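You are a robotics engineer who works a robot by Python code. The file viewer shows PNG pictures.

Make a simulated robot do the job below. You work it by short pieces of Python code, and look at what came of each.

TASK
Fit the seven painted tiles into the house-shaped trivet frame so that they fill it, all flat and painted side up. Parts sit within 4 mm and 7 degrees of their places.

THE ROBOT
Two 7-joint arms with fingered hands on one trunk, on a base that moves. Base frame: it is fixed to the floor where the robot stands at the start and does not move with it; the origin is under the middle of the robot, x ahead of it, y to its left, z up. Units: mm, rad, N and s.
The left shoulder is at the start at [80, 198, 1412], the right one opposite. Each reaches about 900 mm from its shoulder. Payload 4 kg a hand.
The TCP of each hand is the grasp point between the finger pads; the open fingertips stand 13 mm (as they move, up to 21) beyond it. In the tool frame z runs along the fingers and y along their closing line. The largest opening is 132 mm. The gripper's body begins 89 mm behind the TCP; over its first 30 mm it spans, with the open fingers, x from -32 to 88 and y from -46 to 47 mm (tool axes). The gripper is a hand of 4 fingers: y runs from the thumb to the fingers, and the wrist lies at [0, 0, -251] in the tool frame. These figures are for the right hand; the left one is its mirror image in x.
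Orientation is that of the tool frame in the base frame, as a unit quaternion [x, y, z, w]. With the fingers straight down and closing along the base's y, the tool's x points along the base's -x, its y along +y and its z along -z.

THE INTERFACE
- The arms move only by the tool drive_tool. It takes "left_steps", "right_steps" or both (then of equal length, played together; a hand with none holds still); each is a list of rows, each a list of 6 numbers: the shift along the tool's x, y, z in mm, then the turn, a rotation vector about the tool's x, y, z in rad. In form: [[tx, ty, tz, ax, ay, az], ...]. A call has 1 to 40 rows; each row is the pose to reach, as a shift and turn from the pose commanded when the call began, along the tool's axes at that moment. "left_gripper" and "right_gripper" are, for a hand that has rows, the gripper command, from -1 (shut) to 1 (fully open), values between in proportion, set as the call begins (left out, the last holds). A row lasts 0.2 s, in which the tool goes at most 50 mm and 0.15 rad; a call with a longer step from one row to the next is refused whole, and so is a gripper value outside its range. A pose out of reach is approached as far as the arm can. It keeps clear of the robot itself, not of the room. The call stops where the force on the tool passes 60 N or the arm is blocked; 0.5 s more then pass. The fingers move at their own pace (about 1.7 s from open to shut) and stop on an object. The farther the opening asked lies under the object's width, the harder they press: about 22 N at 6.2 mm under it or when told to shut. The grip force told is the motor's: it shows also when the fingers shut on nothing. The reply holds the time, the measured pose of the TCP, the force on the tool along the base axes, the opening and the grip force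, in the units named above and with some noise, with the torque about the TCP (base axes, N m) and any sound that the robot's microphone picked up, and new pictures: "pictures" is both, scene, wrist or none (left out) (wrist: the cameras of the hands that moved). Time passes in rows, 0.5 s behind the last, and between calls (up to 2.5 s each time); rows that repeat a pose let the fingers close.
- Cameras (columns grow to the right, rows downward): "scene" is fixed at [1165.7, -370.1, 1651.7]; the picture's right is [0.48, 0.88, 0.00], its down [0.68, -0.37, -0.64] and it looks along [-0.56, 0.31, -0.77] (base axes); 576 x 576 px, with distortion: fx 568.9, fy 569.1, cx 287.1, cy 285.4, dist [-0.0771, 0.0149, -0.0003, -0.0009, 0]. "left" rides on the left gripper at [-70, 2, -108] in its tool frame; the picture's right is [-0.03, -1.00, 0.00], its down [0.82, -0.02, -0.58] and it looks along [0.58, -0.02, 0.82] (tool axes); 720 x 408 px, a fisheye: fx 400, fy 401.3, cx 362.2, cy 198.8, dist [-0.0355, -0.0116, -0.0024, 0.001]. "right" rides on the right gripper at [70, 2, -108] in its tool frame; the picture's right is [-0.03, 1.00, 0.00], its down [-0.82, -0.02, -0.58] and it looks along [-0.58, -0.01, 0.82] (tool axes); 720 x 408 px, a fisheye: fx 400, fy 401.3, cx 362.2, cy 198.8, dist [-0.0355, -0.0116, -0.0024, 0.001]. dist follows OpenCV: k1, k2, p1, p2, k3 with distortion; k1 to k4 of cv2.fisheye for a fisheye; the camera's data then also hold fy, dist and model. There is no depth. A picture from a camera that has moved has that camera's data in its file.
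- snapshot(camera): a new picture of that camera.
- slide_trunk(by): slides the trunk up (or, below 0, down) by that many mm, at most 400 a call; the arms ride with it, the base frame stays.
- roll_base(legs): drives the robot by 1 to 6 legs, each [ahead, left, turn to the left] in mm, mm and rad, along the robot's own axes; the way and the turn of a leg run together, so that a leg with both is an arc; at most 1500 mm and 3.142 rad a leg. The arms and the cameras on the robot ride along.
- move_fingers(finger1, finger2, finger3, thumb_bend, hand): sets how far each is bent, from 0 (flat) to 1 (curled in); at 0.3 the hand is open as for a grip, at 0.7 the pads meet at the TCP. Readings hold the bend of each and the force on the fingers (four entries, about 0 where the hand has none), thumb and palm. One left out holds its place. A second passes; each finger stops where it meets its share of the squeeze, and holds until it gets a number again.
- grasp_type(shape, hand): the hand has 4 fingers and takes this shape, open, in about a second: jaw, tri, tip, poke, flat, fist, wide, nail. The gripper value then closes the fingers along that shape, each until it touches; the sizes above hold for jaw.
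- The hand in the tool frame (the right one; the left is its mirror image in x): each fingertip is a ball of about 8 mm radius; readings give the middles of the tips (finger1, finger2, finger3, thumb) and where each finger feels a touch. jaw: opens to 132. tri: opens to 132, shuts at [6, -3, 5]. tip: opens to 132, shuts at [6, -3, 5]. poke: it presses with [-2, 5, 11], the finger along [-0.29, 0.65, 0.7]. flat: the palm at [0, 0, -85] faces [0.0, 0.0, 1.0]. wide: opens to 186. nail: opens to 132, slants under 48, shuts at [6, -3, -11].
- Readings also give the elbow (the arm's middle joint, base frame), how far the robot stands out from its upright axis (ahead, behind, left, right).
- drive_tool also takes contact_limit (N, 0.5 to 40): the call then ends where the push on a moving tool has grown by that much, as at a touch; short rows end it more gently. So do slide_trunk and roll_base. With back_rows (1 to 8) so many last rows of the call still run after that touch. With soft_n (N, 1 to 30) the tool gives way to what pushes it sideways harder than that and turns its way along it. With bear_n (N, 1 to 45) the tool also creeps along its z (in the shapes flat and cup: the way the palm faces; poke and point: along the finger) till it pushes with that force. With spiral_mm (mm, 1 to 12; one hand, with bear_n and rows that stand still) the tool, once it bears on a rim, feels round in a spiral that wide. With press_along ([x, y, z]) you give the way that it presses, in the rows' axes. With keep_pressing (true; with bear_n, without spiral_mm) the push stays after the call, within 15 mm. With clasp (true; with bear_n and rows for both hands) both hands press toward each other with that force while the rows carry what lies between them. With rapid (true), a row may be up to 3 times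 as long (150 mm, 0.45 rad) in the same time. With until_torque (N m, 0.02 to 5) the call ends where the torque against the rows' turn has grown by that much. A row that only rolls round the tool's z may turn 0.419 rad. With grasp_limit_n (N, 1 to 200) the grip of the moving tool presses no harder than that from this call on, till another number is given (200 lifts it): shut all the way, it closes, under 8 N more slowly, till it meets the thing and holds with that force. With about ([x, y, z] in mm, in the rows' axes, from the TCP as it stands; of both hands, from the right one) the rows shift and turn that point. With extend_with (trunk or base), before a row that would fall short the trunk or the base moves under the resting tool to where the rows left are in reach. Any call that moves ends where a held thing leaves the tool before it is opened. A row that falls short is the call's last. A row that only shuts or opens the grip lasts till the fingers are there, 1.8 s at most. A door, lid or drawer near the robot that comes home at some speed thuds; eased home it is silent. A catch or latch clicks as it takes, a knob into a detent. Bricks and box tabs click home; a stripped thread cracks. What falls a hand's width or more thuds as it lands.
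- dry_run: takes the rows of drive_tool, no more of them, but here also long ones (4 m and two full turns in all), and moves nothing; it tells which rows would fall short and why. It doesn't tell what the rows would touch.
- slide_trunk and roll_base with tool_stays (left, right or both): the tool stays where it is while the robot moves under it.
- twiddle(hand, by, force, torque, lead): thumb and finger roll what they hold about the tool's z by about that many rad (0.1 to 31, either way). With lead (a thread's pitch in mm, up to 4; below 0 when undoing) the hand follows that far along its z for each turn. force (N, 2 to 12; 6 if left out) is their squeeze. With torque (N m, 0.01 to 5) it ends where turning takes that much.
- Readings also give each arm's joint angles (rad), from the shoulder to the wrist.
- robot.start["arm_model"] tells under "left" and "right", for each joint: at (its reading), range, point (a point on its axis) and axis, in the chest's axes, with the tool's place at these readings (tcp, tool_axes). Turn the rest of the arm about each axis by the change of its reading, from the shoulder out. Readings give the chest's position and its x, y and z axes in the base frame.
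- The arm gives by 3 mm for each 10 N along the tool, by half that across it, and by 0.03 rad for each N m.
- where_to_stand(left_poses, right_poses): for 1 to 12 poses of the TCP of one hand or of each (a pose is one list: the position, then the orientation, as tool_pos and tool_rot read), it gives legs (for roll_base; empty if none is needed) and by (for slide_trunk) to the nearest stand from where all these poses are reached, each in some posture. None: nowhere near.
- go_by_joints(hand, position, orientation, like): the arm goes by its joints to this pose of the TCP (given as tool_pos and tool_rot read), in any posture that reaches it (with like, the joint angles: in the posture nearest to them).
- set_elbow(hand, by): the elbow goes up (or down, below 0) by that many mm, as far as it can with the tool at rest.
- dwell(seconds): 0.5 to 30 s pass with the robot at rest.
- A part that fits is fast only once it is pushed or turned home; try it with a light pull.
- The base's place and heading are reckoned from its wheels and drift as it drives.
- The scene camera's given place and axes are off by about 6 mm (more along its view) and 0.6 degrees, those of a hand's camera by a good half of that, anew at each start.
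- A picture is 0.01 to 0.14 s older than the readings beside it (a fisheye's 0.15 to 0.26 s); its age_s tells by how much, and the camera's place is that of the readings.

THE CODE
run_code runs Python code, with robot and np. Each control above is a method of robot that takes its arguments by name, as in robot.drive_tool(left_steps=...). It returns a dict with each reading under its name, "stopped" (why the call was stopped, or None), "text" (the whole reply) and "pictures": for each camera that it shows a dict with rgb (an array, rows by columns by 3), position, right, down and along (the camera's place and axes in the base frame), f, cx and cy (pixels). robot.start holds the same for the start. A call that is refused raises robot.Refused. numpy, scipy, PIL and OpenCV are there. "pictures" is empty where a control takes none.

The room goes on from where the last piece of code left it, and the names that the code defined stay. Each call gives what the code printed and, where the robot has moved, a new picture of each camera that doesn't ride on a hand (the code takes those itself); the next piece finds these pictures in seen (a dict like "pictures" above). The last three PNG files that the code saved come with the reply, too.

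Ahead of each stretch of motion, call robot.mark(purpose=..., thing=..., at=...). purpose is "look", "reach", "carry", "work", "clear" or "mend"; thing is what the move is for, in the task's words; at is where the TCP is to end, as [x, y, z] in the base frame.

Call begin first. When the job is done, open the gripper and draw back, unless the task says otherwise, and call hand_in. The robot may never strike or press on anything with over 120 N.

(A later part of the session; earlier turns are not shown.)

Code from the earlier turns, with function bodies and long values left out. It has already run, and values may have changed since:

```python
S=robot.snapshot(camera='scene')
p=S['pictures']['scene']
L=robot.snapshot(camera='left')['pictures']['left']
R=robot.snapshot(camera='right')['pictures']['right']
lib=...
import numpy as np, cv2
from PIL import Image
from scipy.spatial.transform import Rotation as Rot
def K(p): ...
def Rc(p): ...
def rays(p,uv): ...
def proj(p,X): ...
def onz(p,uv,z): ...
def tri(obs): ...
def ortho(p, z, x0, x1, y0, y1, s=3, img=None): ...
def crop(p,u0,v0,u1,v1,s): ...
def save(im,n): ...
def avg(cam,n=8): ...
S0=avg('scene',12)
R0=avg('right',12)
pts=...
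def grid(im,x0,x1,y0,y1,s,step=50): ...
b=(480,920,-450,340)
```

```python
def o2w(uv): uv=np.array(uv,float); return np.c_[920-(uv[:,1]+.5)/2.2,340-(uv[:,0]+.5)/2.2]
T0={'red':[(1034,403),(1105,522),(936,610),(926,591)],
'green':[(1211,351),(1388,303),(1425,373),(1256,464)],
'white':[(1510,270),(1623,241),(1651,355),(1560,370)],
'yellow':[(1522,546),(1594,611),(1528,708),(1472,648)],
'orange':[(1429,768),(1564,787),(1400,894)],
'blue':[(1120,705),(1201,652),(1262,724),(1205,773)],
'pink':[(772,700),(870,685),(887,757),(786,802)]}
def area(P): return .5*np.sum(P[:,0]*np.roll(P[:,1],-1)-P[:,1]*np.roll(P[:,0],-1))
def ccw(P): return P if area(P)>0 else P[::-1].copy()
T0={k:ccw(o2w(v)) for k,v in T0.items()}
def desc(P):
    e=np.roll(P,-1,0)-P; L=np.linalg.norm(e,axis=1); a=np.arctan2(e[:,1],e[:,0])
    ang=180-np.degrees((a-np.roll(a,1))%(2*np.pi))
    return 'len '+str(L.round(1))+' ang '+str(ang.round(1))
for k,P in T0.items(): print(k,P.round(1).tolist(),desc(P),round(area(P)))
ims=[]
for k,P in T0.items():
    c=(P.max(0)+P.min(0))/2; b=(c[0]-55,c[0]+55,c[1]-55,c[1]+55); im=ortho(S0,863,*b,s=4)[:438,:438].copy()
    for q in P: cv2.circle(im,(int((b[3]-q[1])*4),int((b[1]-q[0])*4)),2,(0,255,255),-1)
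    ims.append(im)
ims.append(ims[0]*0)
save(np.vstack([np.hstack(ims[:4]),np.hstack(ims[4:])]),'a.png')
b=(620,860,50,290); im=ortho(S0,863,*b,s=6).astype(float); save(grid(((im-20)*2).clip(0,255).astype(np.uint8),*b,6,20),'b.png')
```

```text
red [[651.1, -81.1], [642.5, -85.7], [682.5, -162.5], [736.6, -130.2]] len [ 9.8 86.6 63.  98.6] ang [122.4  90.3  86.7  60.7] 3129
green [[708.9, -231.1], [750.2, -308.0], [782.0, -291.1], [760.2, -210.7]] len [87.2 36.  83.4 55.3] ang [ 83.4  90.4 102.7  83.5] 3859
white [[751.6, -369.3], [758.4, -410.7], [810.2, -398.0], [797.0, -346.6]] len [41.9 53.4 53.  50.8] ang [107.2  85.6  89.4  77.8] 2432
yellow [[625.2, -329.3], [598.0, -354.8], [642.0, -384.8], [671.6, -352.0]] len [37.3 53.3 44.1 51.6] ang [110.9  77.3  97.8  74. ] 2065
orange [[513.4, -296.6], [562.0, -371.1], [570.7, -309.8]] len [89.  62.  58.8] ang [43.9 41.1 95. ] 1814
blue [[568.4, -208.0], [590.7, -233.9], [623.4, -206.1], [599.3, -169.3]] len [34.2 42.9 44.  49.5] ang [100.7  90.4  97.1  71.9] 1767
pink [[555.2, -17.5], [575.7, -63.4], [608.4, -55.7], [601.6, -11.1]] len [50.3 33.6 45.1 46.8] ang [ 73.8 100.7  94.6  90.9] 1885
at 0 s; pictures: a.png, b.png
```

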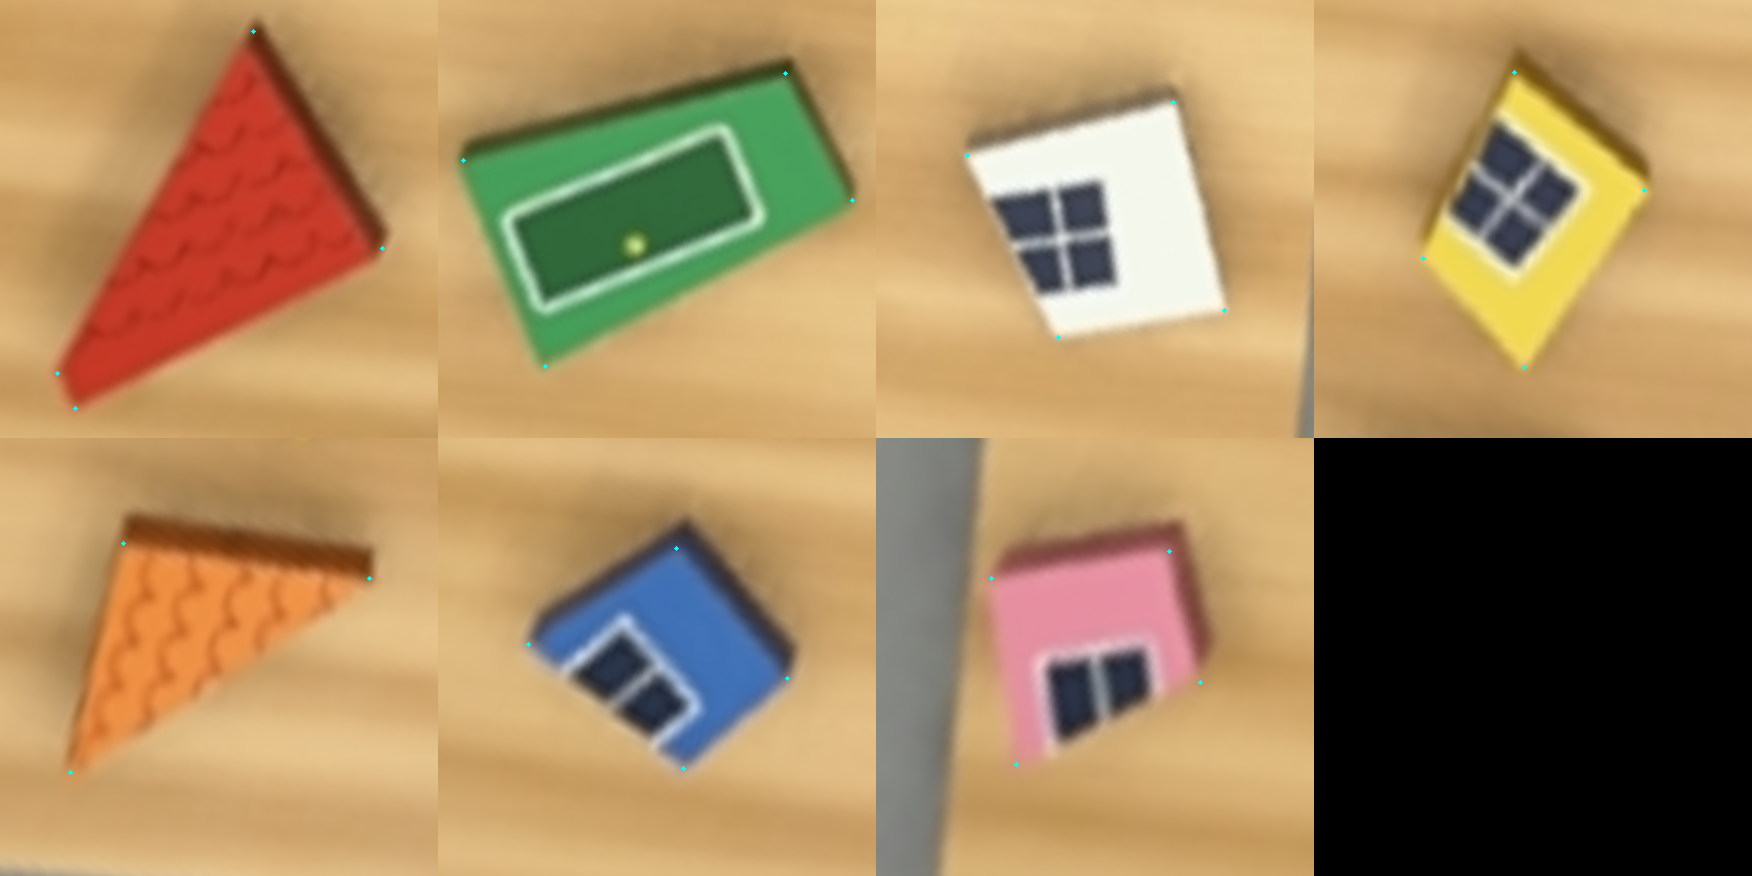

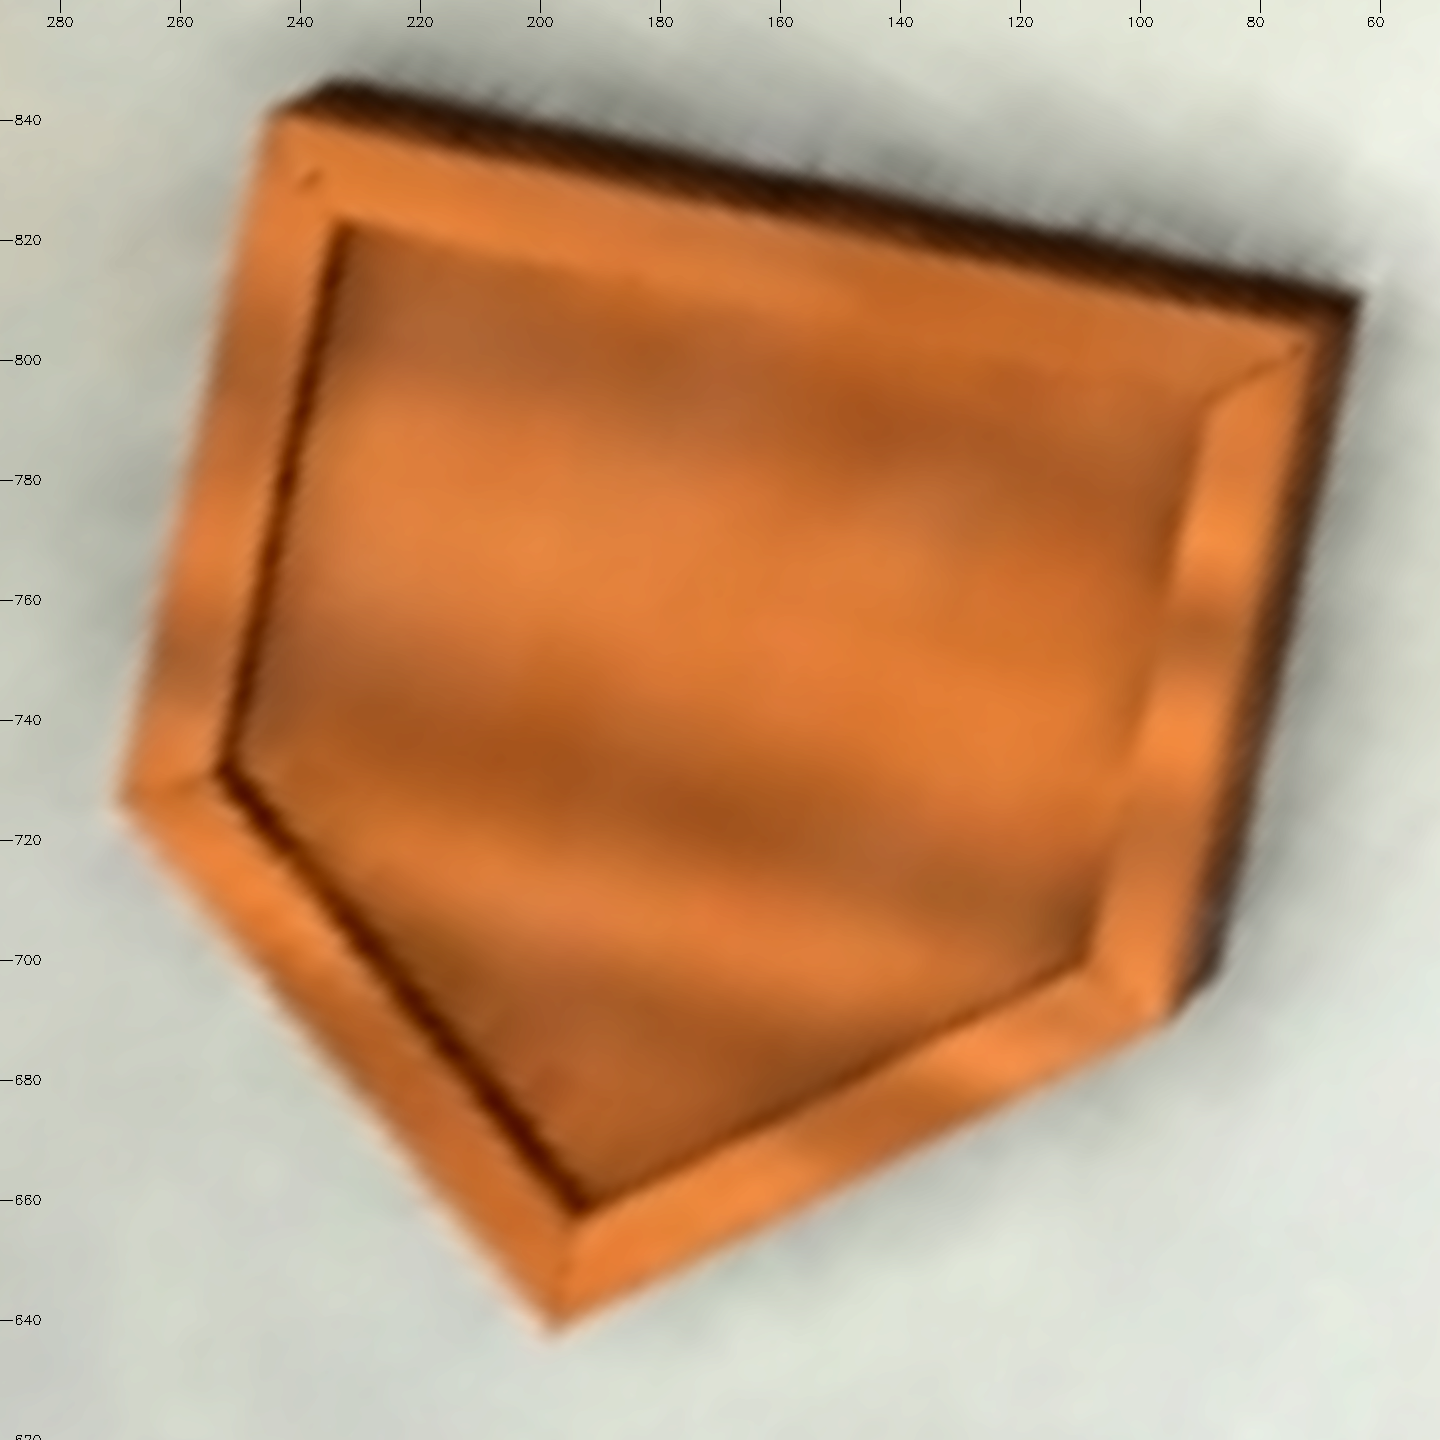

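```python
from scipy.optimize import least_squares
from scipy.ndimage import map_coordinates, gaussian_filter
def q_yaw(psi):
    # fingers down; psi=0 is the start orientation; psi turns about base z
    return (Rot.from_euler('z',psi,degrees=True)*Rot.from_quat([0,1,0,0]))
for pos in [(790,225,875),(780,110,875),(680,200,875),(780,-385,875),(550,-330,875),(585,-40,875)]:
    out=[]
    for psi in [-135,-90,-45,0,45,90,135,180]:
        r=robot.where_to_stand(right_poses=[list(pos)+list(q_yaw(psi).as_quat())])
        out.append((psi,r.get('legs'),r.get('by')))
    print(pos,out)
print(r)
```

```text
(790, 225, 875) [(-135, [[225.0, 300.0, 0.0]], -200.0), (-90, [[225.0, 300.0, 0.0]], -200.0), (-45, [[225.0, 300.0, 0.0]], -200.0), (0, [[225.0, 300.0, 0.0]], -200.0), (45, [[225.0, 300.0, 0.0]], -200.0), (90, [[225.0, 300.0, 0.0]], -200.0), (135, [[225.0, 300.0, 0.0]], -200.0), (180, [[225.0, 300.0, 0.0]], -200.0)]
(780, 110, 875) [(-135, [[225.0, 300.0, 0.0]], -100.0), (-90, [[225.0, 300.0, 0.0]], -100.0), (-45, [[225.0, 300.0, 0.0]], -100.0), (0, [[225.0, 300.0, 0.0]], -100.0), (45, [[225.0, 300.0, 0.0]], -100.0), (90, [[225.0, 300.0, 0.0]], -100.0), (135, [[225.0, 300.0, 0.0]], -100.0), (180, [[225.0, 300.0, 0.0]], -100.0)]
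(680, 200, 875) [(-135, [[150.0, 225.0, 0.0]], -100.0), (-90, [[150.0, 225.0, 0.0]], -100.0), (-45, [[150.0, 225.0, 0.0]], -100.0), (0, [[150.0, 225.0, 0.0]], -100.0), (45, [[150.0, 225.0, 0.0]], -100.0), (90, [[150.0, 225.0, 0.0]], -100.0), (135, [[150.0, 225.0, 0.0]], -100.0), (180, [[150.0, 225.0, 0.0]], -100.0)]
(780, -385, 875) [(-135, [[150.0, -150.0, 0.0], [0.0, 0.0, 0.262]], -200.0), (-90, [[150.0, -150.0, 0.0], [0.0, 0.0, 0.262]], -200.0), (-45, [[150.0, -150.0, 0.0], [0.0, 0.0, 0.262]], -200.0), (0, [[150.0, -150.0, 0.0], [0.0, 0.0, 0.262]], -200.0), (45, [[150.0, -150.0, 0.0], [0.0, 0.0, 0.262]], -200.0), (90, [[150.0, -150.0, 0.0], [0.0, 0.0, 0.262]], -200.0), (135, [[150.0, -150.0, 0.0], [0.0, 0.0, 0.262]], -200.0), (180, [[150.0, -150.0, 0.0], [0.0, 0.0, 0.262]], -200.0)]
(550, -330, 875) [(-135, [[75.0, 0.0, 0.0]], 0.0), (-90, [[75.0, 0.0, 0.0]], 0.0), (-45, [[75.0, 0.0, 0.0]], 0.0), (0, [[75.0, 0.0, 0.0]], 0.0), (45, [[75.0, 0.0, 0.0]], 0.0), (90, [[75.0, 0.0, 0.0]], 0.0), (135, [[75.0, 0.0, 0.0]], 0.0), (180, [[75.0, 0.0, 0.0]], 0.0)]
(585, -40, 875) [(-135, [[75.0, 0.0, 0.0]], -100.0), (-90, [[75.0, 0.0, 0.0]], -100.0), (-45, [[75.0, 0.0, 0.0]], -100.0), (0, [[75.0, 0.0, 0.0]], -100.0), (45, [[75.0, 0.0, 0.0]], -100.0), (90, [[75.0, 0.0, 0.0]], -100.0), (135, [[75.0, 0.0, 0.0]], -100.0), (180, [[75.0, 0.0, 0.0]], -100.0)]
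{'stopped': None, 'text': 'legs: [[75.0, 0.0, 0.0]]\nby: -100.0', 'legs': [[75.0, 0.0, 0.0]], 'by': -100.0, 'pictures': {}}
at 0 s; pictures: scene
```

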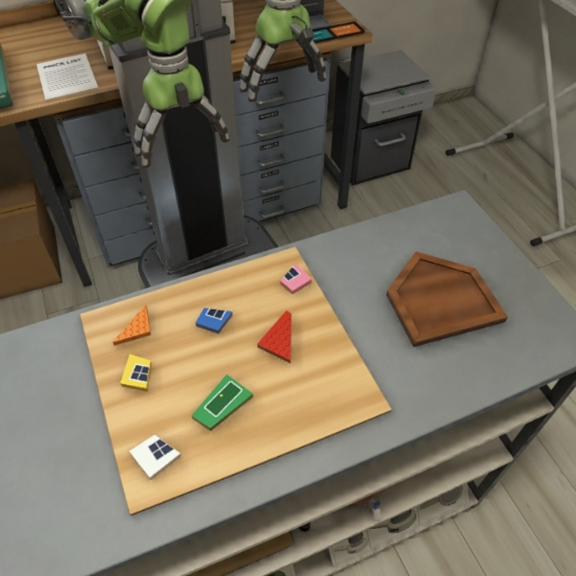

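```python
P=[(790,225,875),(780,110,875),(680,200,875),(780,-385,875),(550,-330,875),(585,-40,875),(790,225,950),(780,-385,950)]
print(robot.where_to_stand(right_poses=[list(p)+list(q_yaw(0).as_quat()) for p in P])['text'])
print(robot.where_to_stand(right_poses=[list(p)+list(q_yaw(0).as_quat()) for p in [(775,205,875),(775,120,875),(690,200,875),(780,-380,875),(550,-330,875)]])['text'])
print('L',robot.where_to_stand(left_poses=[list(p)+list(q_yaw(0).as_quat()) for p in P])['text'])
# table edge
print(onz(S0,np.array([(0,1002),(450,862),(835,738),(1393,571)])/3,850).round(0))
print(onz(R0,np.array([(100,318),(340,322),(700,338),(1100,365),(1400,392)])/2,850).round(0))
print(onz(R0,np.array([(100,302),(340,304),(700,314),(1100,343),(1400,375)])/2,820).round(0))
# shelves: left & right front corners (posts)
for uv in [(168,198),(1315,268),(300,104),(1188,167),(398,47),(1083,95)]:
    d=rays(R0,np.array(uv)/2)[0]
    print(uv,[ (R0['position']+d*(z-R0['position'][2])/d[2]).round(0).tolist() for z in (650,400,150)])
L0=avg('left',4)
for z in (150,200,250,300):
    print(z,onz(L0,np.array([(760,10),(760,35),(600,130),(967,130),(640,40),(920,55)])/2,z).round(0).tolist())
```

```text
legs: [[150.0, 75.0, 0.0], [0.0, 0.0, 0.524]]
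by: -100.0
legs: [[150.0, 75.0, 0.0], [0.0, 0.0, 0.524]]
by: -200.0
L legs: [[150.0, -75.0, 0.0], [0.0, 0.0, -1.047]]
by: -100.0
[[ 442. -542.  850.]
 [ 469. -274.  850.]
 [ 491.  -19.  850.]
 [ 537.  409.  850.]]
[[ 440. -502.  850.]
 [ 456. -331.  850.]
 [ 473. -159.  850.]
 [ 490.   37.  850.]
 [ 513.  295.  850.]]
[[ 444. -531.  820.]
 [ 462. -346.  820.]
 [ 477. -160.  820.]
 [ 496.   51.  820.]
 [ 520.  328.  820.]]
(168, 198) [[438.0, -595.0, 650.0], [512.0, -819.0, 400.0], [586.0, -1042.0, 150.0]]
(1315, 268) [[522.0, 367.0, 650.0], [637.0, 621.0, 400.0], [753.0, 874.0, 150.0]]
(300, 104) [[386.0, -444.0, 650.0], [434.0, -593.0, 400.0], [482.0, -742.0, 150.0]]
(1188, 167) [[447.0, 198.0, 650.0], [524.0, 367.0, 400.0], [602.0, 536.0, 150.0]]
(398, 47) [[359.0, -360.0, 650.0], [393.0, -467.0, 400.0], [427.0, -574.0, 150.0]]
(1083, 95) [[402.0, 98.0, 650.0], [457.0, 219.0, 400.0], [512.0, 339.0, 150.0]]
150 [[248.0, 39.0, 150.0], [214.0, 38.0, 150.0], [81.0, 245.0, 150.0], [103.0, -250.0, 150.0], [205.0, 191.0, 150.0], [202.0, -172.0, 150.0]]
200 [[254.0, 41.0, 200.0], [222.0, 40.0, 200.0], [95.0, 238.0, 200.0], [117.0, -234.0, 200.0], [213.0, 186.0, 200.0], [211.0, -160.0, 200.0]]
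250 [[260.0, 44.0, 250.0], [230.0, 43.0, 250.0], [110.0, 230.0, 250.0], [130.0, -217.0, 250.0], [222.0, 181.0, 250.0], [219.0, -147.0, 250.0]]
300 [[267.0, 46.0, 300.0], [238.0, 45.0, 300.0], [124.0, 222.0, 300.0], [143.0, -201.0, 300.0], [230.0, 176.0, 300.0], [228.0, -135.0, 300.0]]
at 0 s; pictures: scene
```

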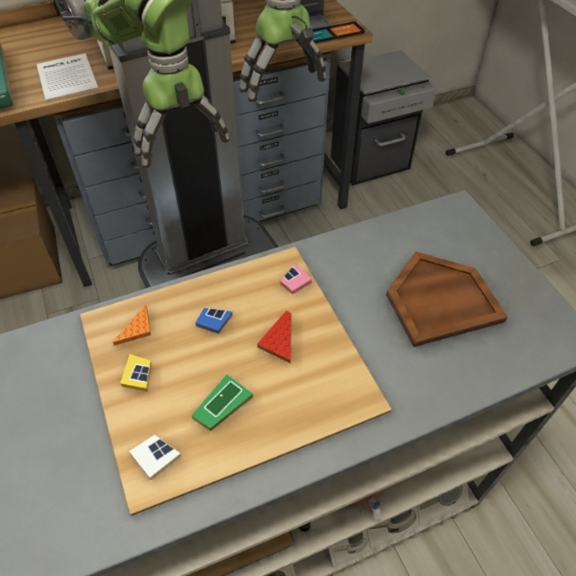

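```python
AM=robot.start['arm_model']['right']
def fk(q,AM=AM):
    R=np.eye(3); t=np.zeros(3); pts=[]
    for i in range(7):
        a=np.array(AM['axis'][i]); a=a/np.linalg.norm(a); p=np.array(AM['point'][i])
        Ri=Rot.from_rotvec(a*(q[i]-AM['at'][i])).as_matrix()
        pts.append(R@p+t)
        t=t+R@(p-Ri@p); R=R@Ri
    return R@np.array(AM['tcp'])+t, R@np.array(AM['tool_axes']).T, np.array(pts)
lo,hi=np.array(AM['range']).T
def ik(pos,Rm,q0,w=3.0):
    def f(q):
        p,R,_=fk(q); return np.r_[p-pos,200*Rot.from_matrix(R@Rm.T).as_rotvec(),w*0.1*(q-q0)]
    r=least_squares(f,np.clip(q0,lo+1e-3,hi-1e-3),bounds=(lo,hi)); return r.x,np.linalg.norm(r.fun[:6])
def tochest(pos,Rm,st):
    x,y,h,dz=st; Rz=Rot.from_euler('z',h).as_matrix()
    return Rz.T@(np.array(pos,float)-[x,y,1411+dz]),Rz.T@Rm
q0=np.array(AM['at'])
for st in [(150,75,.524,-100),(150,75,.524,-180),(150,60,.6,-150)]:
    print(st)
    for p in [(790,205,872),(775,120,872),(690,200,872),(780,-380,872),(550,-330,872),(585,-40,872),(585,-40,980),(780,-380,980)]:
        pc,Rm=tochest(p,q_yaw(np.degrees(st[2])).as_matrix(),st); q,e=ik(pc,Rm,q0)
        print('  ',p,q.round(2),round(e,1),(fk(q)[2][2:6,2]+1411+st[3]).round(0))
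```

```text
(150, 75, 0.524, -100)
   (790, 205, 872) [0.02 0.44 0.59 0.72 2.38 2.18 0.79] 0.0 [1159. 1104. 1086. 1123.]
   (775, 120, 872) [0.16 0.16 0.81 0.86 2.29 2.31 0.57] 0.0 [1146. 1080. 1070. 1123.]
   (690, 200, 872) [-0.08 -0.01  0.9   0.99  2.23  2.4   0.74] 0.0 [1143. 1065. 1060. 1123.]
   (780, -380, 872) [ 1.13  0.58  0.52  0.58  2.44  2.07 -0.26] 0.0 [1170. 1126. 1101. 1123.]
   (550, -330, 872) [ 1.39 -0.55  1.33  1.07  2.27  2.34 -0.69] 0.0 [1168. 1075. 1067. 1123.]
   (585, -40, 872) [ 0.46 -0.87  1.24  1.52  2.2   2.44  0.17] 0.0 [1202. 1060. 1057. 1123.]
   (585, -40, 980) [ 0.46 -1.06  1.66  1.48  1.84  2.86 -0.19] 5.2 [1228. 1111. 1127. 1228.]
   (780, -380, 980) [ 1.13  0.58  0.76  0.55  2.21  2.43 -0.5 ] 0.0 [1171. 1168. 1165. 1231.]
(150, 75, 0.524, -180)
   (790, 205, 872) [0.02 0.45 0.74 0.74 2.16 2.5  0.57] 0.0 [1080. 1050. 1051. 1123.]
   (775, 120, 872) [0.16 0.17 1.   0.82 2.05 2.63 0.32] 0.0 [1066. 1033. 1039. 1123.]
   (690, 200, 872) [-0.08 -0.02  1.13  0.92  1.95  2.74  0.46] 0.0 [1063. 1021. 1032. 1123.]
   (780, -380, 872) [ 1.13  0.57  0.7   0.58  2.27  2.34 -0.43] 0.0 [1090. 1074. 1067. 1123.]
   (550, -330, 872) [ 1.39 -0.63  1.66  0.94  2.1   2.58 -0.86] 0.0 [1095. 1040. 1044. 1123.]
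   (585, -40, 872) [ 0.46 -1.05  1.62  1.43  2.    2.69 -0.04] 0.0 [1147. 1026. 1035. 1123.]
   (585, -40, 980) [ 0.46 -1.15  1.66  1.76  1.84  2.86 -0.19] 47.9 [1163. 1033. 1068. 1200.]
   (780, -380, 980) [ 1.13  0.67  0.92  0.4   2.04  2.64 -0.66] 0.0 [1100. 1140. 1147. 1231.]
(150, 60, 0.6, -150)
   (790, 205, 872) [0.08 0.39 0.73 0.76 2.23 2.4  0.58] 0.0 [1106. 1065. 1060. 1123.]
   (775, 120, 872) [0.22 0.12 0.96 0.86 2.14 2.52 0.35] 0.0 [1094. 1047. 1048. 1123.]
   (690, 200, 872) [-0.02 -0.06  1.06  0.98  2.06  2.62  0.5 ] 0.0 [1093. 1034. 1040. 1123.]
   (780, -380, 872) [ 1.22  0.5   0.7   0.6   2.32  2.27 -0.47] 0.0 [1114. 1088. 1075. 1123.]
   (550, -330, 872) [ 1.48 -0.66  1.57  1.    2.18  2.47 -0.88] 0.0 [1128. 1054. 1053. 1123.]
   (585, -40, 872) [ 0.53 -1.01  1.46  1.52  2.08  2.6  -0.02] 0.0 [1172. 1037. 1042. 1123.]
   (585, -40, 980) [ 0.53 -1.15  1.66  1.68  1.84  2.86 -0.26] 31.6 [1193. 1063. 1091. 1211.]
   (780, -380, 980) [ 1.22  0.57  0.94  0.46  2.09  2.59 -0.7 ] 0.0 [1120. 1146. 1151. 1231.]
at 0 s; pictures: none, as the robot has not moved
```

```python
lib2=r'''
from scipy.optimize import least_squares
from scipy.special import ndtr
def area(P): return .5*np.sum(P[:,0]*np.roll(P[:,1],-1)-P[:,1]*np.roll(P[:,0],-1))
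def cen(P):
    Q=np.roll(P,-1,0); c=P[:,0]*Q[:,1]-Q[:,0]*P[:,1]; return ((P+Q)*c[:,None]).sum(0)/(3*c.sum())
def R2(a): return np.array([[np.cos(a),-np.sin(a)],[np.sin(a),np.cos(a)]])
def P3(P,z): P=np.atleast_2d(P); return np.c_[P[:,:2],np.full(len(P),z)]
def fit_edge(p,A,B,z,h,inn=3.,out=3.,trim=(3,3),mask=None,sig=0.9,dark=0.5):
    # A->B with the top face on its left; h: height of the side face under the edge
    L=np.linalg.norm(B-A); t=(B-A)/L; n=np.array([t[1],-t[0]]); C=p['position']
    w=max(0,((C[:2]-A)@n))*h/(C[2]-z+h)
    cs=np.array([A+t*s+n*d for s in np.linspace(0,L,5) for d in (-inn,w+out)]); uv=proj(p,P3(cs,z))
    H,W=p['rgb'].shape[:2]; u0,v0=np.maximum(np.floor(uv.min(0)).astype(int)-1,0); u1,v1=np.minimum(np.ceil(uv.max(0)).astype(int)+2,[W,H])
    if u1<=u0 or v1<=v0: return None
    U,V=np.meshgrid(np.arange(u0,u1),np.arange(v0,v1)); U=U.ravel(); V=V.ravel()
    X=onz(p,np.c_[U,V],z)[:,:2]; s=(X-A)@t; d=(X-A)@n
    sh=((C[:2]-A)@t-s)*h/(C[2]-z+h)*np.clip(d/max(w,.5),0,1)*(w>0)
    ok=(s>trim[0])&(s<L-trim[1])&(s-sh>trim[0])&(s-sh<L-trim[1])&(d>-inn)&(d<w+out)
    if mask is not None: ok&=mask[V,U]
    if ok.sum()<8: return None
    s=s[ok]; d=d[ok]; I=p['rgb'][V[ok],U[ok]].astype(float)
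    M=(A+B)/2; a=proj(p,P3([M,M+t*.5,M+n*.5],z)); tt=(a[1]-a[0])/np.linalg.norm(a[1]-a[0]); ppm=abs((a[2]-a[0])@np.array([tt[1],-tt[0]]))/.5
    sm=s.mean(); sr=max(s.max()-s.min(),1); sn=(s-sm)/sr; wt=np.ones(len(s)); long=sr>14
    def res(x,wt):
        dd=(d-x[0]-(x[1]*sn if long else 0))*ppm/x[2]; a=ndtr(-dd); c=ndtr(dd-w*ppm/x[2]); b=1-a-c
        G=np.c_[a,b,c,c*sn,a*sn,b*sn]*wt[:,None]
        reg=np.array([[-dark*.3,.3,0,0,0,0],[0,0,0,.2,0,0],[0,0,0,0,.5,0],[0,0,0,0,0,.5]])
        G=np.r_[G,reg]; Y=np.r_[I*wt[:,None],np.zeros((4,3))]
        co=np.linalg.lstsq(G,Y,rcond=None)[0]; return (G@co-Y),co
    x=np.array([0,0,sig])
    for it in range(3):
        r=least_squares(lambda x:np.r_[res(x,wt)[0].ravel(),30*(x[2]-sig),.5*x[1]],x,bounds=([-inn,-6,.3],[out,6,4])); x=r.x
        e=np.linalg.norm(res(x,wt)[0][:-4],axis=1)/wt; sc=max(np.median(e)*2,3); wt=1/np.sqrt(1+(e/sc)**2)
    s0,s1=s.min(),s.max(); f=lambda s:A+t*s+n*(x[0]+(x[1]*(s-sm)/sr if long else 0))
    co=res(x,wt)[1]
    return dict(a=f(s0),b=f(s1),sig=x[2],err=np.median(e),n=len(s),w=w,off=x[0],con=np.linalg.norm(co[0]-co[1 if w*ppm>1 else 2]),ppm=ppm,len=s1-s0)
def isect(e,f):
    t=np.linalg.solve(np.c_[e['b']-e['a'],f['a']-f['b']],f['a']-e['a']); return e['a']+t[0]*(e['b']-e['a'])
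def fit_poly(p,P,z,h,it=2,**k):
    for i in range(it):
        E=[fit_edge(p,P[j],P[(j+1)%len(P)],z,h,**k) or dict(a=P[j],b=P[(j+1)%len(P)],sig=0,err=0,n=0) for j in range(len(P))]
        P=np.array([isect(E[j-1],E[j]) for j in range(len(P))])
    return P,E
def draw(im,P,b,s,col=(0,255,255),closed=True):
    q=np.c_[(b[3]-P[:,1])*s-.5,(b[1]-P[:,0])*s-.5]; cv2.polylines(im,[np.round(q*16).astype(np.int32)],closed,col,1,cv2.LINE_AA,4); return im
'''
open('lib2.py','w').write(lib2); exec(lib2)
T1={}; ims=[]
for k,P in T0.items():
    Q,E=fit_poly(S0,P,863,10,inn=3.5,out=3.5,trim=(3,3),sig=0.7); T1[k]=Q
    print(k,desc(Q),round(area(Q)),[(round(e['sig'],2),round(e['err'],1)) for e in E])
    c=(P.max(0)+P.min(0))/2; b=(c[0]-55,c[0]+55,c[1]-55,c[1]+55); ims.append(draw(ortho(S0,863,*b,s=4),Q,b,4)[:438,:438])
ims.append(ims[0]*0)
save(np.vstack([np.hstack(ims[:4]),np.hstack(ims[4:])]),'a.png')
```

```text
red len [10.6 84.8 64.3 95.6] ang [122.6  91.4  84.8  61.2] 3144 [(np.float64(0.71), np.float64(3.1)), (np.float64(0.69), np.float64(5.4)), (np.float64(0.74), np.float64(6.1)), (np.float64(0.78), np.float64(7.7))]
green len [88.3 36.9 85.5 55.7] ang [ 85.   90.  102.6  82.4] 3989 [(np.float64(0.85), np.float64(5.0)), (np.float64(0.7), np.float64(4.4)), (np.float64(0.69), np.float64(4.7)), (np.float64(0.77), np.float64(6.1))]
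white len [34.  53.6 60.4 57.3] ang [122.1  85.4  89.9  62.5] 2444 [(np.float64(0.69), np.float64(3.6)), (np.float64(0.65), np.float64(5.3)), (np.float64(0.7), np.float64(3.6)), (np.float64(0.96), np.float64(39.1))]
yellow len [39.6 55.8 44.3 51.2] ang [109.4  76.8  95.4  78.5] 2188 [(np.float64(0.64), np.float64(5.5)), (np.float64(0.61), np.float64(6.4)), (np.float64(0.62), np.float64(5.6)), (np.float64(0.63), np.float64(14.0))]
orange len [93.  64.7 61.4] ang [43.9 41.1 95. ] 1980 [(np.float64(0.84), np.float64(9.8)), (np.float64(0.65), np.float64(5.6)), (np.float64(0.59), np.float64(7.7))]
blue len [36.  43.3 43.1 49.6] ang [97.2 90.7 97.2 74.9] 1812 [(np.float64(0.78), np.float64(5.6)), (np.float64(0.89), np.float64(4.3)), (np.float64(0.78), np.float64(3.7)), (np.float64(0.9), np.float64(26.7))]
pink len [48.9 40.6 45.9 40.7] ang [89.7 86.  94.3 90. ] 1925 [(np.float64(0.34), np.float64(24.3)), (np.float64(0.74), np.float64(4.7)), (np.float64(0.8), np.float64(3.6)), (np.float64(0.77), np.float64(3.1))]
at 0 s; pictures: a.png
```

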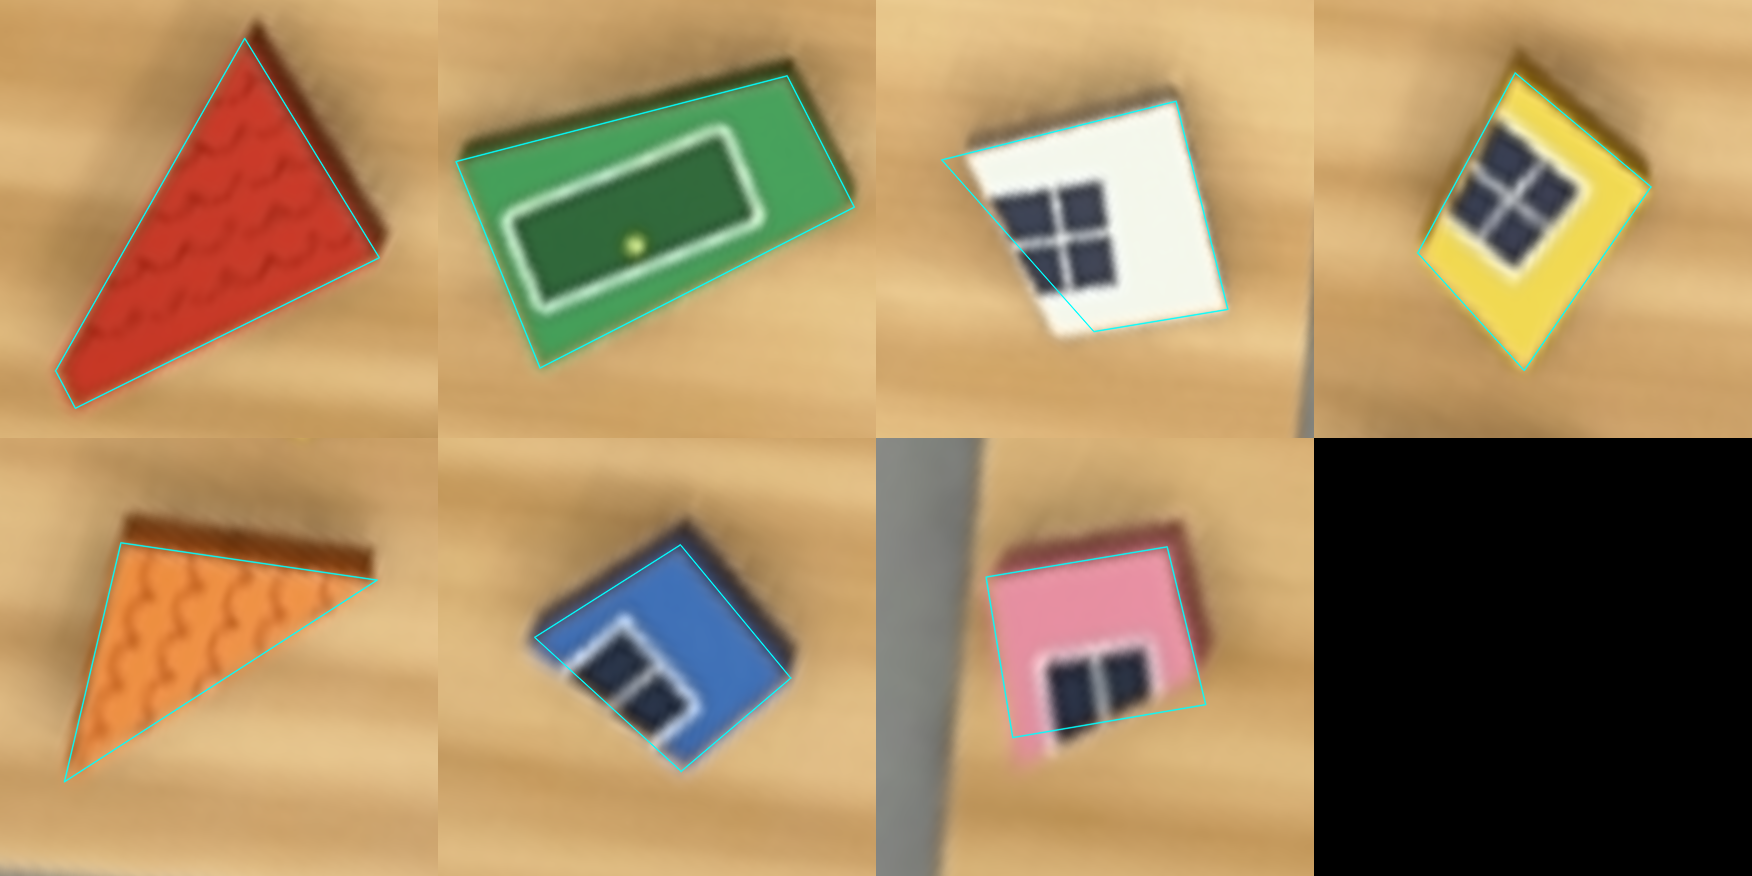

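```python
winedge={'white':3,'yellow':3,'blue':3,'pink':0}
EM={}
for k,P in T0.items():
    Q=P.copy()
    for it in range(2):
        E=[]
        for j in range(len(P)):
            if winedge.get(k)==j: E.append(dict(a=P[j],b=P[(j+1)%len(P)],wt=.4))
            else: E.append(dict(fit_edge(S0,Q[j],Q[(j+1)%len(P)],863,10,inn=3.5,out=3.5,sig=.7),wt=1))
        Q=np.array([isect(E[j-1],E[j]) for j in range(len(P))])
    T1[k]=Q; EM[k]=E
# layout model: lines as (point a, point b), inside on the left
def layout(x,g=None):
    W,Hw,Hr,e0,e1,l0,l1,r0,r1,a0,a1,b0,b1,c0,c1,gg=x[:16]; g=gg if g is None else g
    A=lambda *p:[np.array(q,float) for q in p]
    Ln=dict(bot=A((-W,0),(W,0)),rw=A((W,0),(W,Hw)),rr=A((W,Hw),(0,Hw+Hr)),lr=A((0,Hw+Hr),(-W,Hw)),lw=A((-W,Hw),(-W,0)),
      ev=A((-W,e0),(W,e1)),lc=A((l0,0),(l1,90)),rc=A((r0,0),(r1,90)),la=A((-W,a0),(-20,a1)),rb=A((20,b0),(W,b1)),cc=A((c0,90),(c1,150)))
    seq=dict(red='lw ev cc lr',green='rc -ev -lc bot',white='rw -ev -rc rb',yellow='lc -ev lw la',orange='rr -cc ev',blue='lw bot lc -la',pink='-rb -rc bot rw')
    def poly(s,g):
        E=[]
        for n in s.split():
            a,b=Ln[n.strip('-')]
            if n[0]=='-': a,b=b,a
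            t=(b-a)/np.linalg.norm(b-a); m=np.array([-t[1],t[0]])*g; E.append(dict(a=a+m,b=b+m))
        return np.array([isect(E[j-1],E[j]) for j in range(len(E))])
    out={k:poly(s,g) for k,s in seq.items()}; out['frame']=poly('bot rw rr lr lw',0); out['_poly']=poly
    return out
names=list(T0)
def place(P,ps): return P@R2(ps[2]).T+ps[:2]
def align(P,Q):
    a=P-P.mean(0); b=Q-Q.mean(0); th=np.arctan2((a[:,0]*b[:,1]-a[:,1]*b[:,0]).sum(),(a*b).sum()); return np.r_[Q.mean(0)-R2(th)@P.mean(0),th]
def eres(P,E):
    r=[]
    for j,e in enumerate(E):
        if e is None: continue
        A,B=P[j],P[(j+1)%len(P)]; t=(B-A)/np.linalg.norm(B-A); n=np.array([t[1],-t[0]])
        r+=[(e['a']-A)@n*e.get('wt',1),(e['b']-A)@n*e.get('wt',1)]
    return r
x0=np.array([73,93,58,80,93,-29,-18,28,20,37,45,35,48,14,0,.5]); Ly=layout(x0)
ps0=np.concatenate([align(Ly[k],T1[k]) for k in names])
def f(x):
    Ly=layout(x); r=[]
    for i,k in enumerate(names): r+=eres(place(Ly[k],x[16+3*i:19+3*i]),EM[k])
    return np.r_[r,(x[15]-.5)*1]
r=least_squares(f,np.r_[x0,ps0]); X1=r.x; print(X1[:16].round(2),np.sqrt(np.mean(r.fun**2)),np.abs(r.fun).max())
Ly=layout(X1); PS={k:X1[16+3*i:19+3*i] for i,k in enumerate(names)}
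F0=np.array([(792.5,88.8),(823.0,234.2),(732,254.2),(656.7,193.3),(699.7,108.8)])
FP=align(Ly['frame'],F0); print(FP,np.degrees(FP[2]),desc(F0),desc(Ly['frame']))
for k in names: print(k,desc(Ly[k]),'turn',round((np.degrees(FP[2]-PS[k][2])+180)%360-180,1),cen(place(Ly[k],PS[k])).round(1),cen(place(Ly[k],FP)).round(1))
b=(620,860,50,290); im=ortho(S0,863,*b,s=5)
for k in names: draw(im,place(Ly[k],FP),b,5); c=cen(place(Ly[k],FP)); cv2.putText(im,k,(int((b[3]-c[1])*5)-25,int((b[1]-c[0])*5)),0,.7,(255,255,255),2)
save(im,'a.png')
```

```text
Traceback (most recent call last):
  File "code9", line 10, in <module>
    else: E.append(dict(fit_edge(S0,Q[j],Q[(j+1)%len(P)],863,10,inn=3.5,out=3.5,sig=.7),wt=1))
                   ~~~~^^^^^^^^^^^^^^^^^^^^^^^^^^^^^^^^^^^^^^^^^^^^^^^^^^^^^^^^^^^^^^^^^^^^^^
TypeError: 'NoneType' object is not iterable
at 0 s; pictures: none, as the robot has not moved
```

```python
EM={}
for k,P in T0.items():
    Q=P.copy()
    for it in range(2):
        E=[]
        for j in range(len(P)):
            e=None if winedge.get(k)==j else fit_edge(S0,Q[j],Q[(j+1)%len(P)],863,10,inn=3.5,out=3.5,sig=.7)
            E.append(dict(a=P[j],b=P[(j+1)%len(P)],wt=.4) if e is None else dict(e,wt=1))
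        Q=np.array([isect(E[j-1],E[j]) for j in range(len(P))])
    T1[k]=Q; EM[k]=E
lib3=r'''
def layout(x,g=None):
    W,Hw,Hr,e0,e1,l0,l1,r0,r1,a0,a1,b0,b1,c0,c1,gg=x[:16]; g=gg if g is None else g
    A=lambda *p:[np.array(q,float) for q in p]
    Ln=dict(bot=A((-W,0),(W,0)),rw=A((W,0),(W,Hw)),rr=A((W,Hw),(0,Hw+Hr)),lr=A((0,Hw+Hr),(-W,Hw)),lw=A((-W,Hw),(-W,0)),
      ev=A((-W,e0),(W,e1)),lc=A((l0,0),(l1,90)),rc=A((r0,0),(r1,90)),la=A((-W,a0),(-20,a1)),rb=A((20,b0),(W,b1)),cc=A((c0,90),(c1,150)))
    seq=dict(red='lw ev cc lr',green='rc -ev -lc bot',white='rw -ev -rc rb',yellow='lc -ev lw la',orange='rr -cc ev',blue='lw bot lc -la',pink='-rb -rc bot rw')
    def poly(s,g):
        E=[]
        for n in s.split():
            a,b=Ln[n.strip('-')]
            if n[0]=='-': a,b=b,a
            t=(b-a)/np.linalg.norm(b-a); m=np.array([-t[1],t[0]])*g; E.append(dict(a=a+m,b=b+m))
        return np.array([isect(E[j-1],E[j]) for j in range(len(E))])
    out={k:poly(s,g) for k,s in seq.items()}; out['frame']=poly('bot rw rr lr lw',0); out['_poly']=poly
    return out
def place(P,ps): return P@R2(ps[2]).T+ps[:2]
def align(P,Q):
    a=P-P.mean(0); b=Q-Q.mean(0); th=np.arctan2((a[:,0]*b[:,1]-a[:,1]*b[:,0]).sum(),(a*b).sum()); return np.r_[Q.mean(0)-R2(th)@P.mean(0),th]
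def eres(P,E):
    r=[]
    for j,e in enumerate(E):
        if e is None: continue
        A,B=P[j],P[(j+1)%len(P)]; t=(B-A)/np.linalg.norm(B-A); n=np.array([t[1],-t[0]])
        r+=[(e['a']-A)@n*e.get('wt',1),(e['b']-A)@n*e.get('wt',1)]
    return r
'''
open('lib3.py','w').write(lib3); exec(lib3)
names=list(T0)
x0=np.array([73,93,58,80,93,-29,-18,28,20,37,45,35,48,14,0,.5]); Ly=layout(x0)
ps0=np.concatenate([align(Ly[k],T1[k]) for k in names])
def f(x):
    Ly=layout(x); r=[]
    for i,k in enumerate(names): r+=eres(place(Ly[k],x[16+3*i:19+3*i]),EM[k])
    return np.r_[r,(x[15]-.5)*1]
r=least_squares(f,np.r_[x0,ps0]); X1=r.x; print(X1[:16].round(2),np.sqrt(np.mean(r.fun**2)),np.abs(r.fun).max())
Ly=layout(X1); PS={k:X1[16+3*i:19+3*i] for i,k in enumerate(names)}
F0=np.array([(792.5,88.8),(823.0,234.2),(732,254.2),(656.7,193.3),(699.7,108.8)])
FP=align(Ly['frame'],F0); print(FP,np.degrees(FP[2]),desc(F0),desc(Ly['frame']))
for k in names: print(k,desc(Ly[k]),'turn',round((np.degrees(FP[2]-PS[k][2])+180)%360-180,1),cen(place(Ly[k],PS[k])).round(1),cen(place(Ly[k],FP)).round(1))
b=(620,860,50,290); im=ortho(S0,863,*b,s=5)
for k in names: draw(im,place(Ly[k],FP),b,5); c=cen(place(Ly[k],FP)); cv2.putText(im,k,(int((b[3]-c[1])*5)-25,int((b[1]-c[0])*5)),0,.7,(255,255,255),2)
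save(im,'a.png')
```

```text
[ 74.84  93.72  60.5   81.38  93.98 -30.   -17.41  27.57  19.91  35.79
  47.87  33.66  49.57  11.17   0.57   0.66] 0.14029843937858094 0.37225888778708777
[807.59628299 161.53684055   1.35962595] 77.90082841295025 len [148.6  93.2  96.8  94.8  94.9] ang [ 89.7  90.5 128.6 102.  129.1] len [149.7  93.7  96.2  96.2  93.7] ang [ 90.   90.  129.  102.1 129. ]
red len [11.3 85.1 64.6 94.6] ang [129.   85.2  84.8  61.1] turn 146.5 [ 684.6 -121.4] [696.5 159.7]
green len [88.3 36.8 85.7 56.1] ang [ 85.1  90.1 102.8  82. ] turn -124.4 [ 748.4 -256.9] [767.6 170.1]
white len [43.2 53.7 53.1 51. ] ang [106.2  85.2  89.9  78.7] turn -111.4 [ 780.5 -381.6] [751.9 222.2]
yellow len [38.1 55.7 44.2 51.4] ang [110.4  77.2  94.8  77.6] turn -62.5 [ 634.7 -356.2] [735.9 127.3]
orange len [92.7 64.4 61.1] ang [43.8 41.  95.2] turn -83.9 [ 547.8 -325.7] [703.9 212.9]
blue len [34.6 43.6 46.  51.2] ang [102.4  90.   98.   69.6] turn 37.8 [ 596.2 -203.6] [776.4 117.3]
pink len [50.9 34.  46.  48. ] ang [ 73.8 101.3  94.9  90. ] turn -21.0 [585.1 -35.2] [797.4 216.7]
at 0 s; pictures: a.png
```

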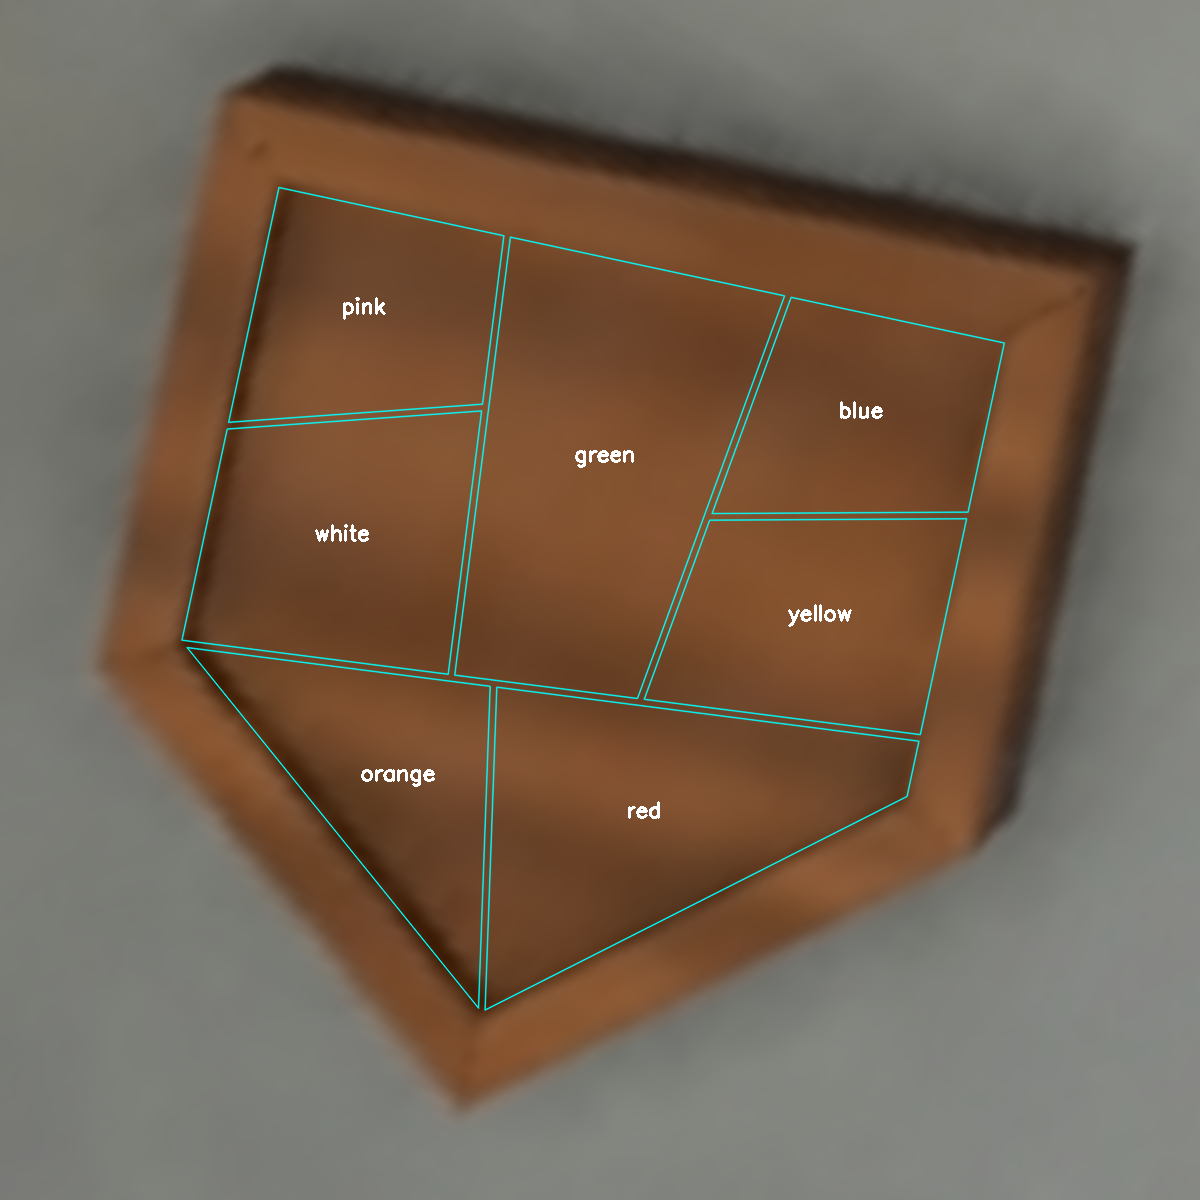

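```python
for st in [(150,75,.524,0),(150,75,.524,-50),(155,65,.56,-70)]:
    print(st)
    for p,psi in [((800,220,868),-12),((800,220,930),-12),((776,117,868),-12),((697,160,868),100),((697,160,980),100),((785,-385,862),99),((785,-385,960),99),((548,-326,862),102),((548,-326,960),102),((585,-35,862),9),((585,-35,950),9),((596,-204,950),-50)]:
        pc,Rm=tochest(p,q_yaw(psi).as_matrix(),st); q,e=ik(pc,Rm,q0+np.r_[0,0,0,0,0,0,-np.radians(psi-30)])
        print('  ',p,q.round(2),round(e,1))
```

```text
(150, 75, 0.524, 0)
   (800, 220, 868) [0.   0.7  0.2  0.51 2.63 1.68 1.79] 0.0
   (800, 220, 930) [0.   0.57 0.42 0.62 2.5  1.96 1.66] 0.0
   (776, 117, 868) [0.16 0.24 0.57 0.75 2.53 1.9  1.53] 0.0
   (697, 160, 868) [ 0.01 -0.03  0.73  0.92  2.48  1.99 -0.31] 0.0
   (697, 160, 980) [ 0.01 -0.09  0.97  1.03  2.19  2.45 -0.61] 0.0
   (785, -385, 862) [ 1.14  0.95 -0.05  0.38  2.7   1.51 -1.21] 0.0
   (785, -385, 960) [ 1.14  0.64  0.44  0.55  2.48  2.   -1.43] 0.0
   (548, -326, 862) [ 1.39 -0.44  1.    1.05  2.49  1.97 -1.72] 0.0
   (548, -326, 960) [ 1.39 -0.56  1.3   1.09  2.3   2.31 -1.92] 0.0
   (585, -35, 862) [ 0.44 -0.74  0.99  1.38  2.49  1.99  0.84] 0.0
   (585, -35, 950) [ 0.44 -0.83  1.17  1.51  2.27  2.35  0.62] 0.0
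   (596, -204, 950) [ 1.01 -0.7   1.26  1.27  2.3   2.31  1.11] 0.0
(150, 75, 0.524, -50)
   (800, 220, 868) [0.   0.58 0.38 0.6  2.53 1.91 1.68] 0.0
   (800, 220, 930) [0.   0.53 0.53 0.68 2.39 2.16 1.55] 0.0
   (776, 117, 868) [0.16 0.18 0.69 0.82 2.43 2.1  1.43] 0.0
   (697, 160, 868) [ 0.01 -0.07  0.84  0.99  2.37  2.19 -0.43] 0.0
   (697, 160, 980) [ 0.01 -0.1   1.12  0.98  2.02  2.67 -0.78] 0.0
   (785, -385, 862) [ 1.14  0.71  0.28  0.5   2.58  1.8  -1.33] 0.0
   (785, -385, 960) [ 1.14  0.61  0.57  0.57  2.38  2.18 -1.53] 0.0
   (548, -326, 862) [ 1.39 -0.5   1.14  1.09  2.4   2.15 -1.82] 0.0
   (548, -326, 960) [ 1.39 -0.62  1.5   1.03  2.19  2.45 -2.02] 0.0
   (585, -35, 862) [ 0.44 -0.8   1.08  1.47  2.37  2.19  0.72] 0.0
   (585, -35, 950) [ 0.44 -0.91  1.35  1.51  2.12  2.55  0.47] 0.0
   (596, -204, 950) [ 1.01 -0.77  1.45  1.24  2.18  2.47  0.99] 0.0
(155, 65, 0.56, -70)
   (800, 220, 868) [0.03 0.52 0.47 0.66 2.47 2.02 1.64] 0.0
   (800, 220, 930) [0.03 0.49 0.6  0.71 2.33 2.26 1.5 ] 0.0
   (776, 117, 868) [0.18 0.13 0.76 0.86 2.37 2.19 1.38] 0.0
   (697, 160, 868) [ 0.02 -0.11  0.89  1.03  2.31  2.28 -0.47] 0.0
   (697, 160, 980) [ 0.02 -0.14  1.23  0.95  1.95  2.75 -0.83] 0.0
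   (785, -385, 862) [ 1.18  0.59  0.43  0.56  2.52  1.93 -1.4 ] 0.0
   (785, -385, 960) [ 1.18  0.54  0.68  0.59  2.31  2.28 -1.6 ] 0.0
   (548, -326, 862) [ 1.44 -0.57  1.22  1.12  2.36  2.21 -1.87] 0.0
   (548, -326, 960) [ 1.44 -0.7   1.61  1.02  2.16  2.5  -2.07] 0.0
   (585, -35, 862) [ 0.46 -0.85  1.12  1.53  2.32  2.27  0.69] 0.0
   (585, -35, 950) [ 0.46 -0.99  1.43  1.53  2.06  2.62  0.43] 0.0
   (596, -204, 950) [ 1.05 -0.86  1.55  1.25  2.14  2.52  0.95] 0.0
at 0 s; pictures: none, as the robot has not moved
```

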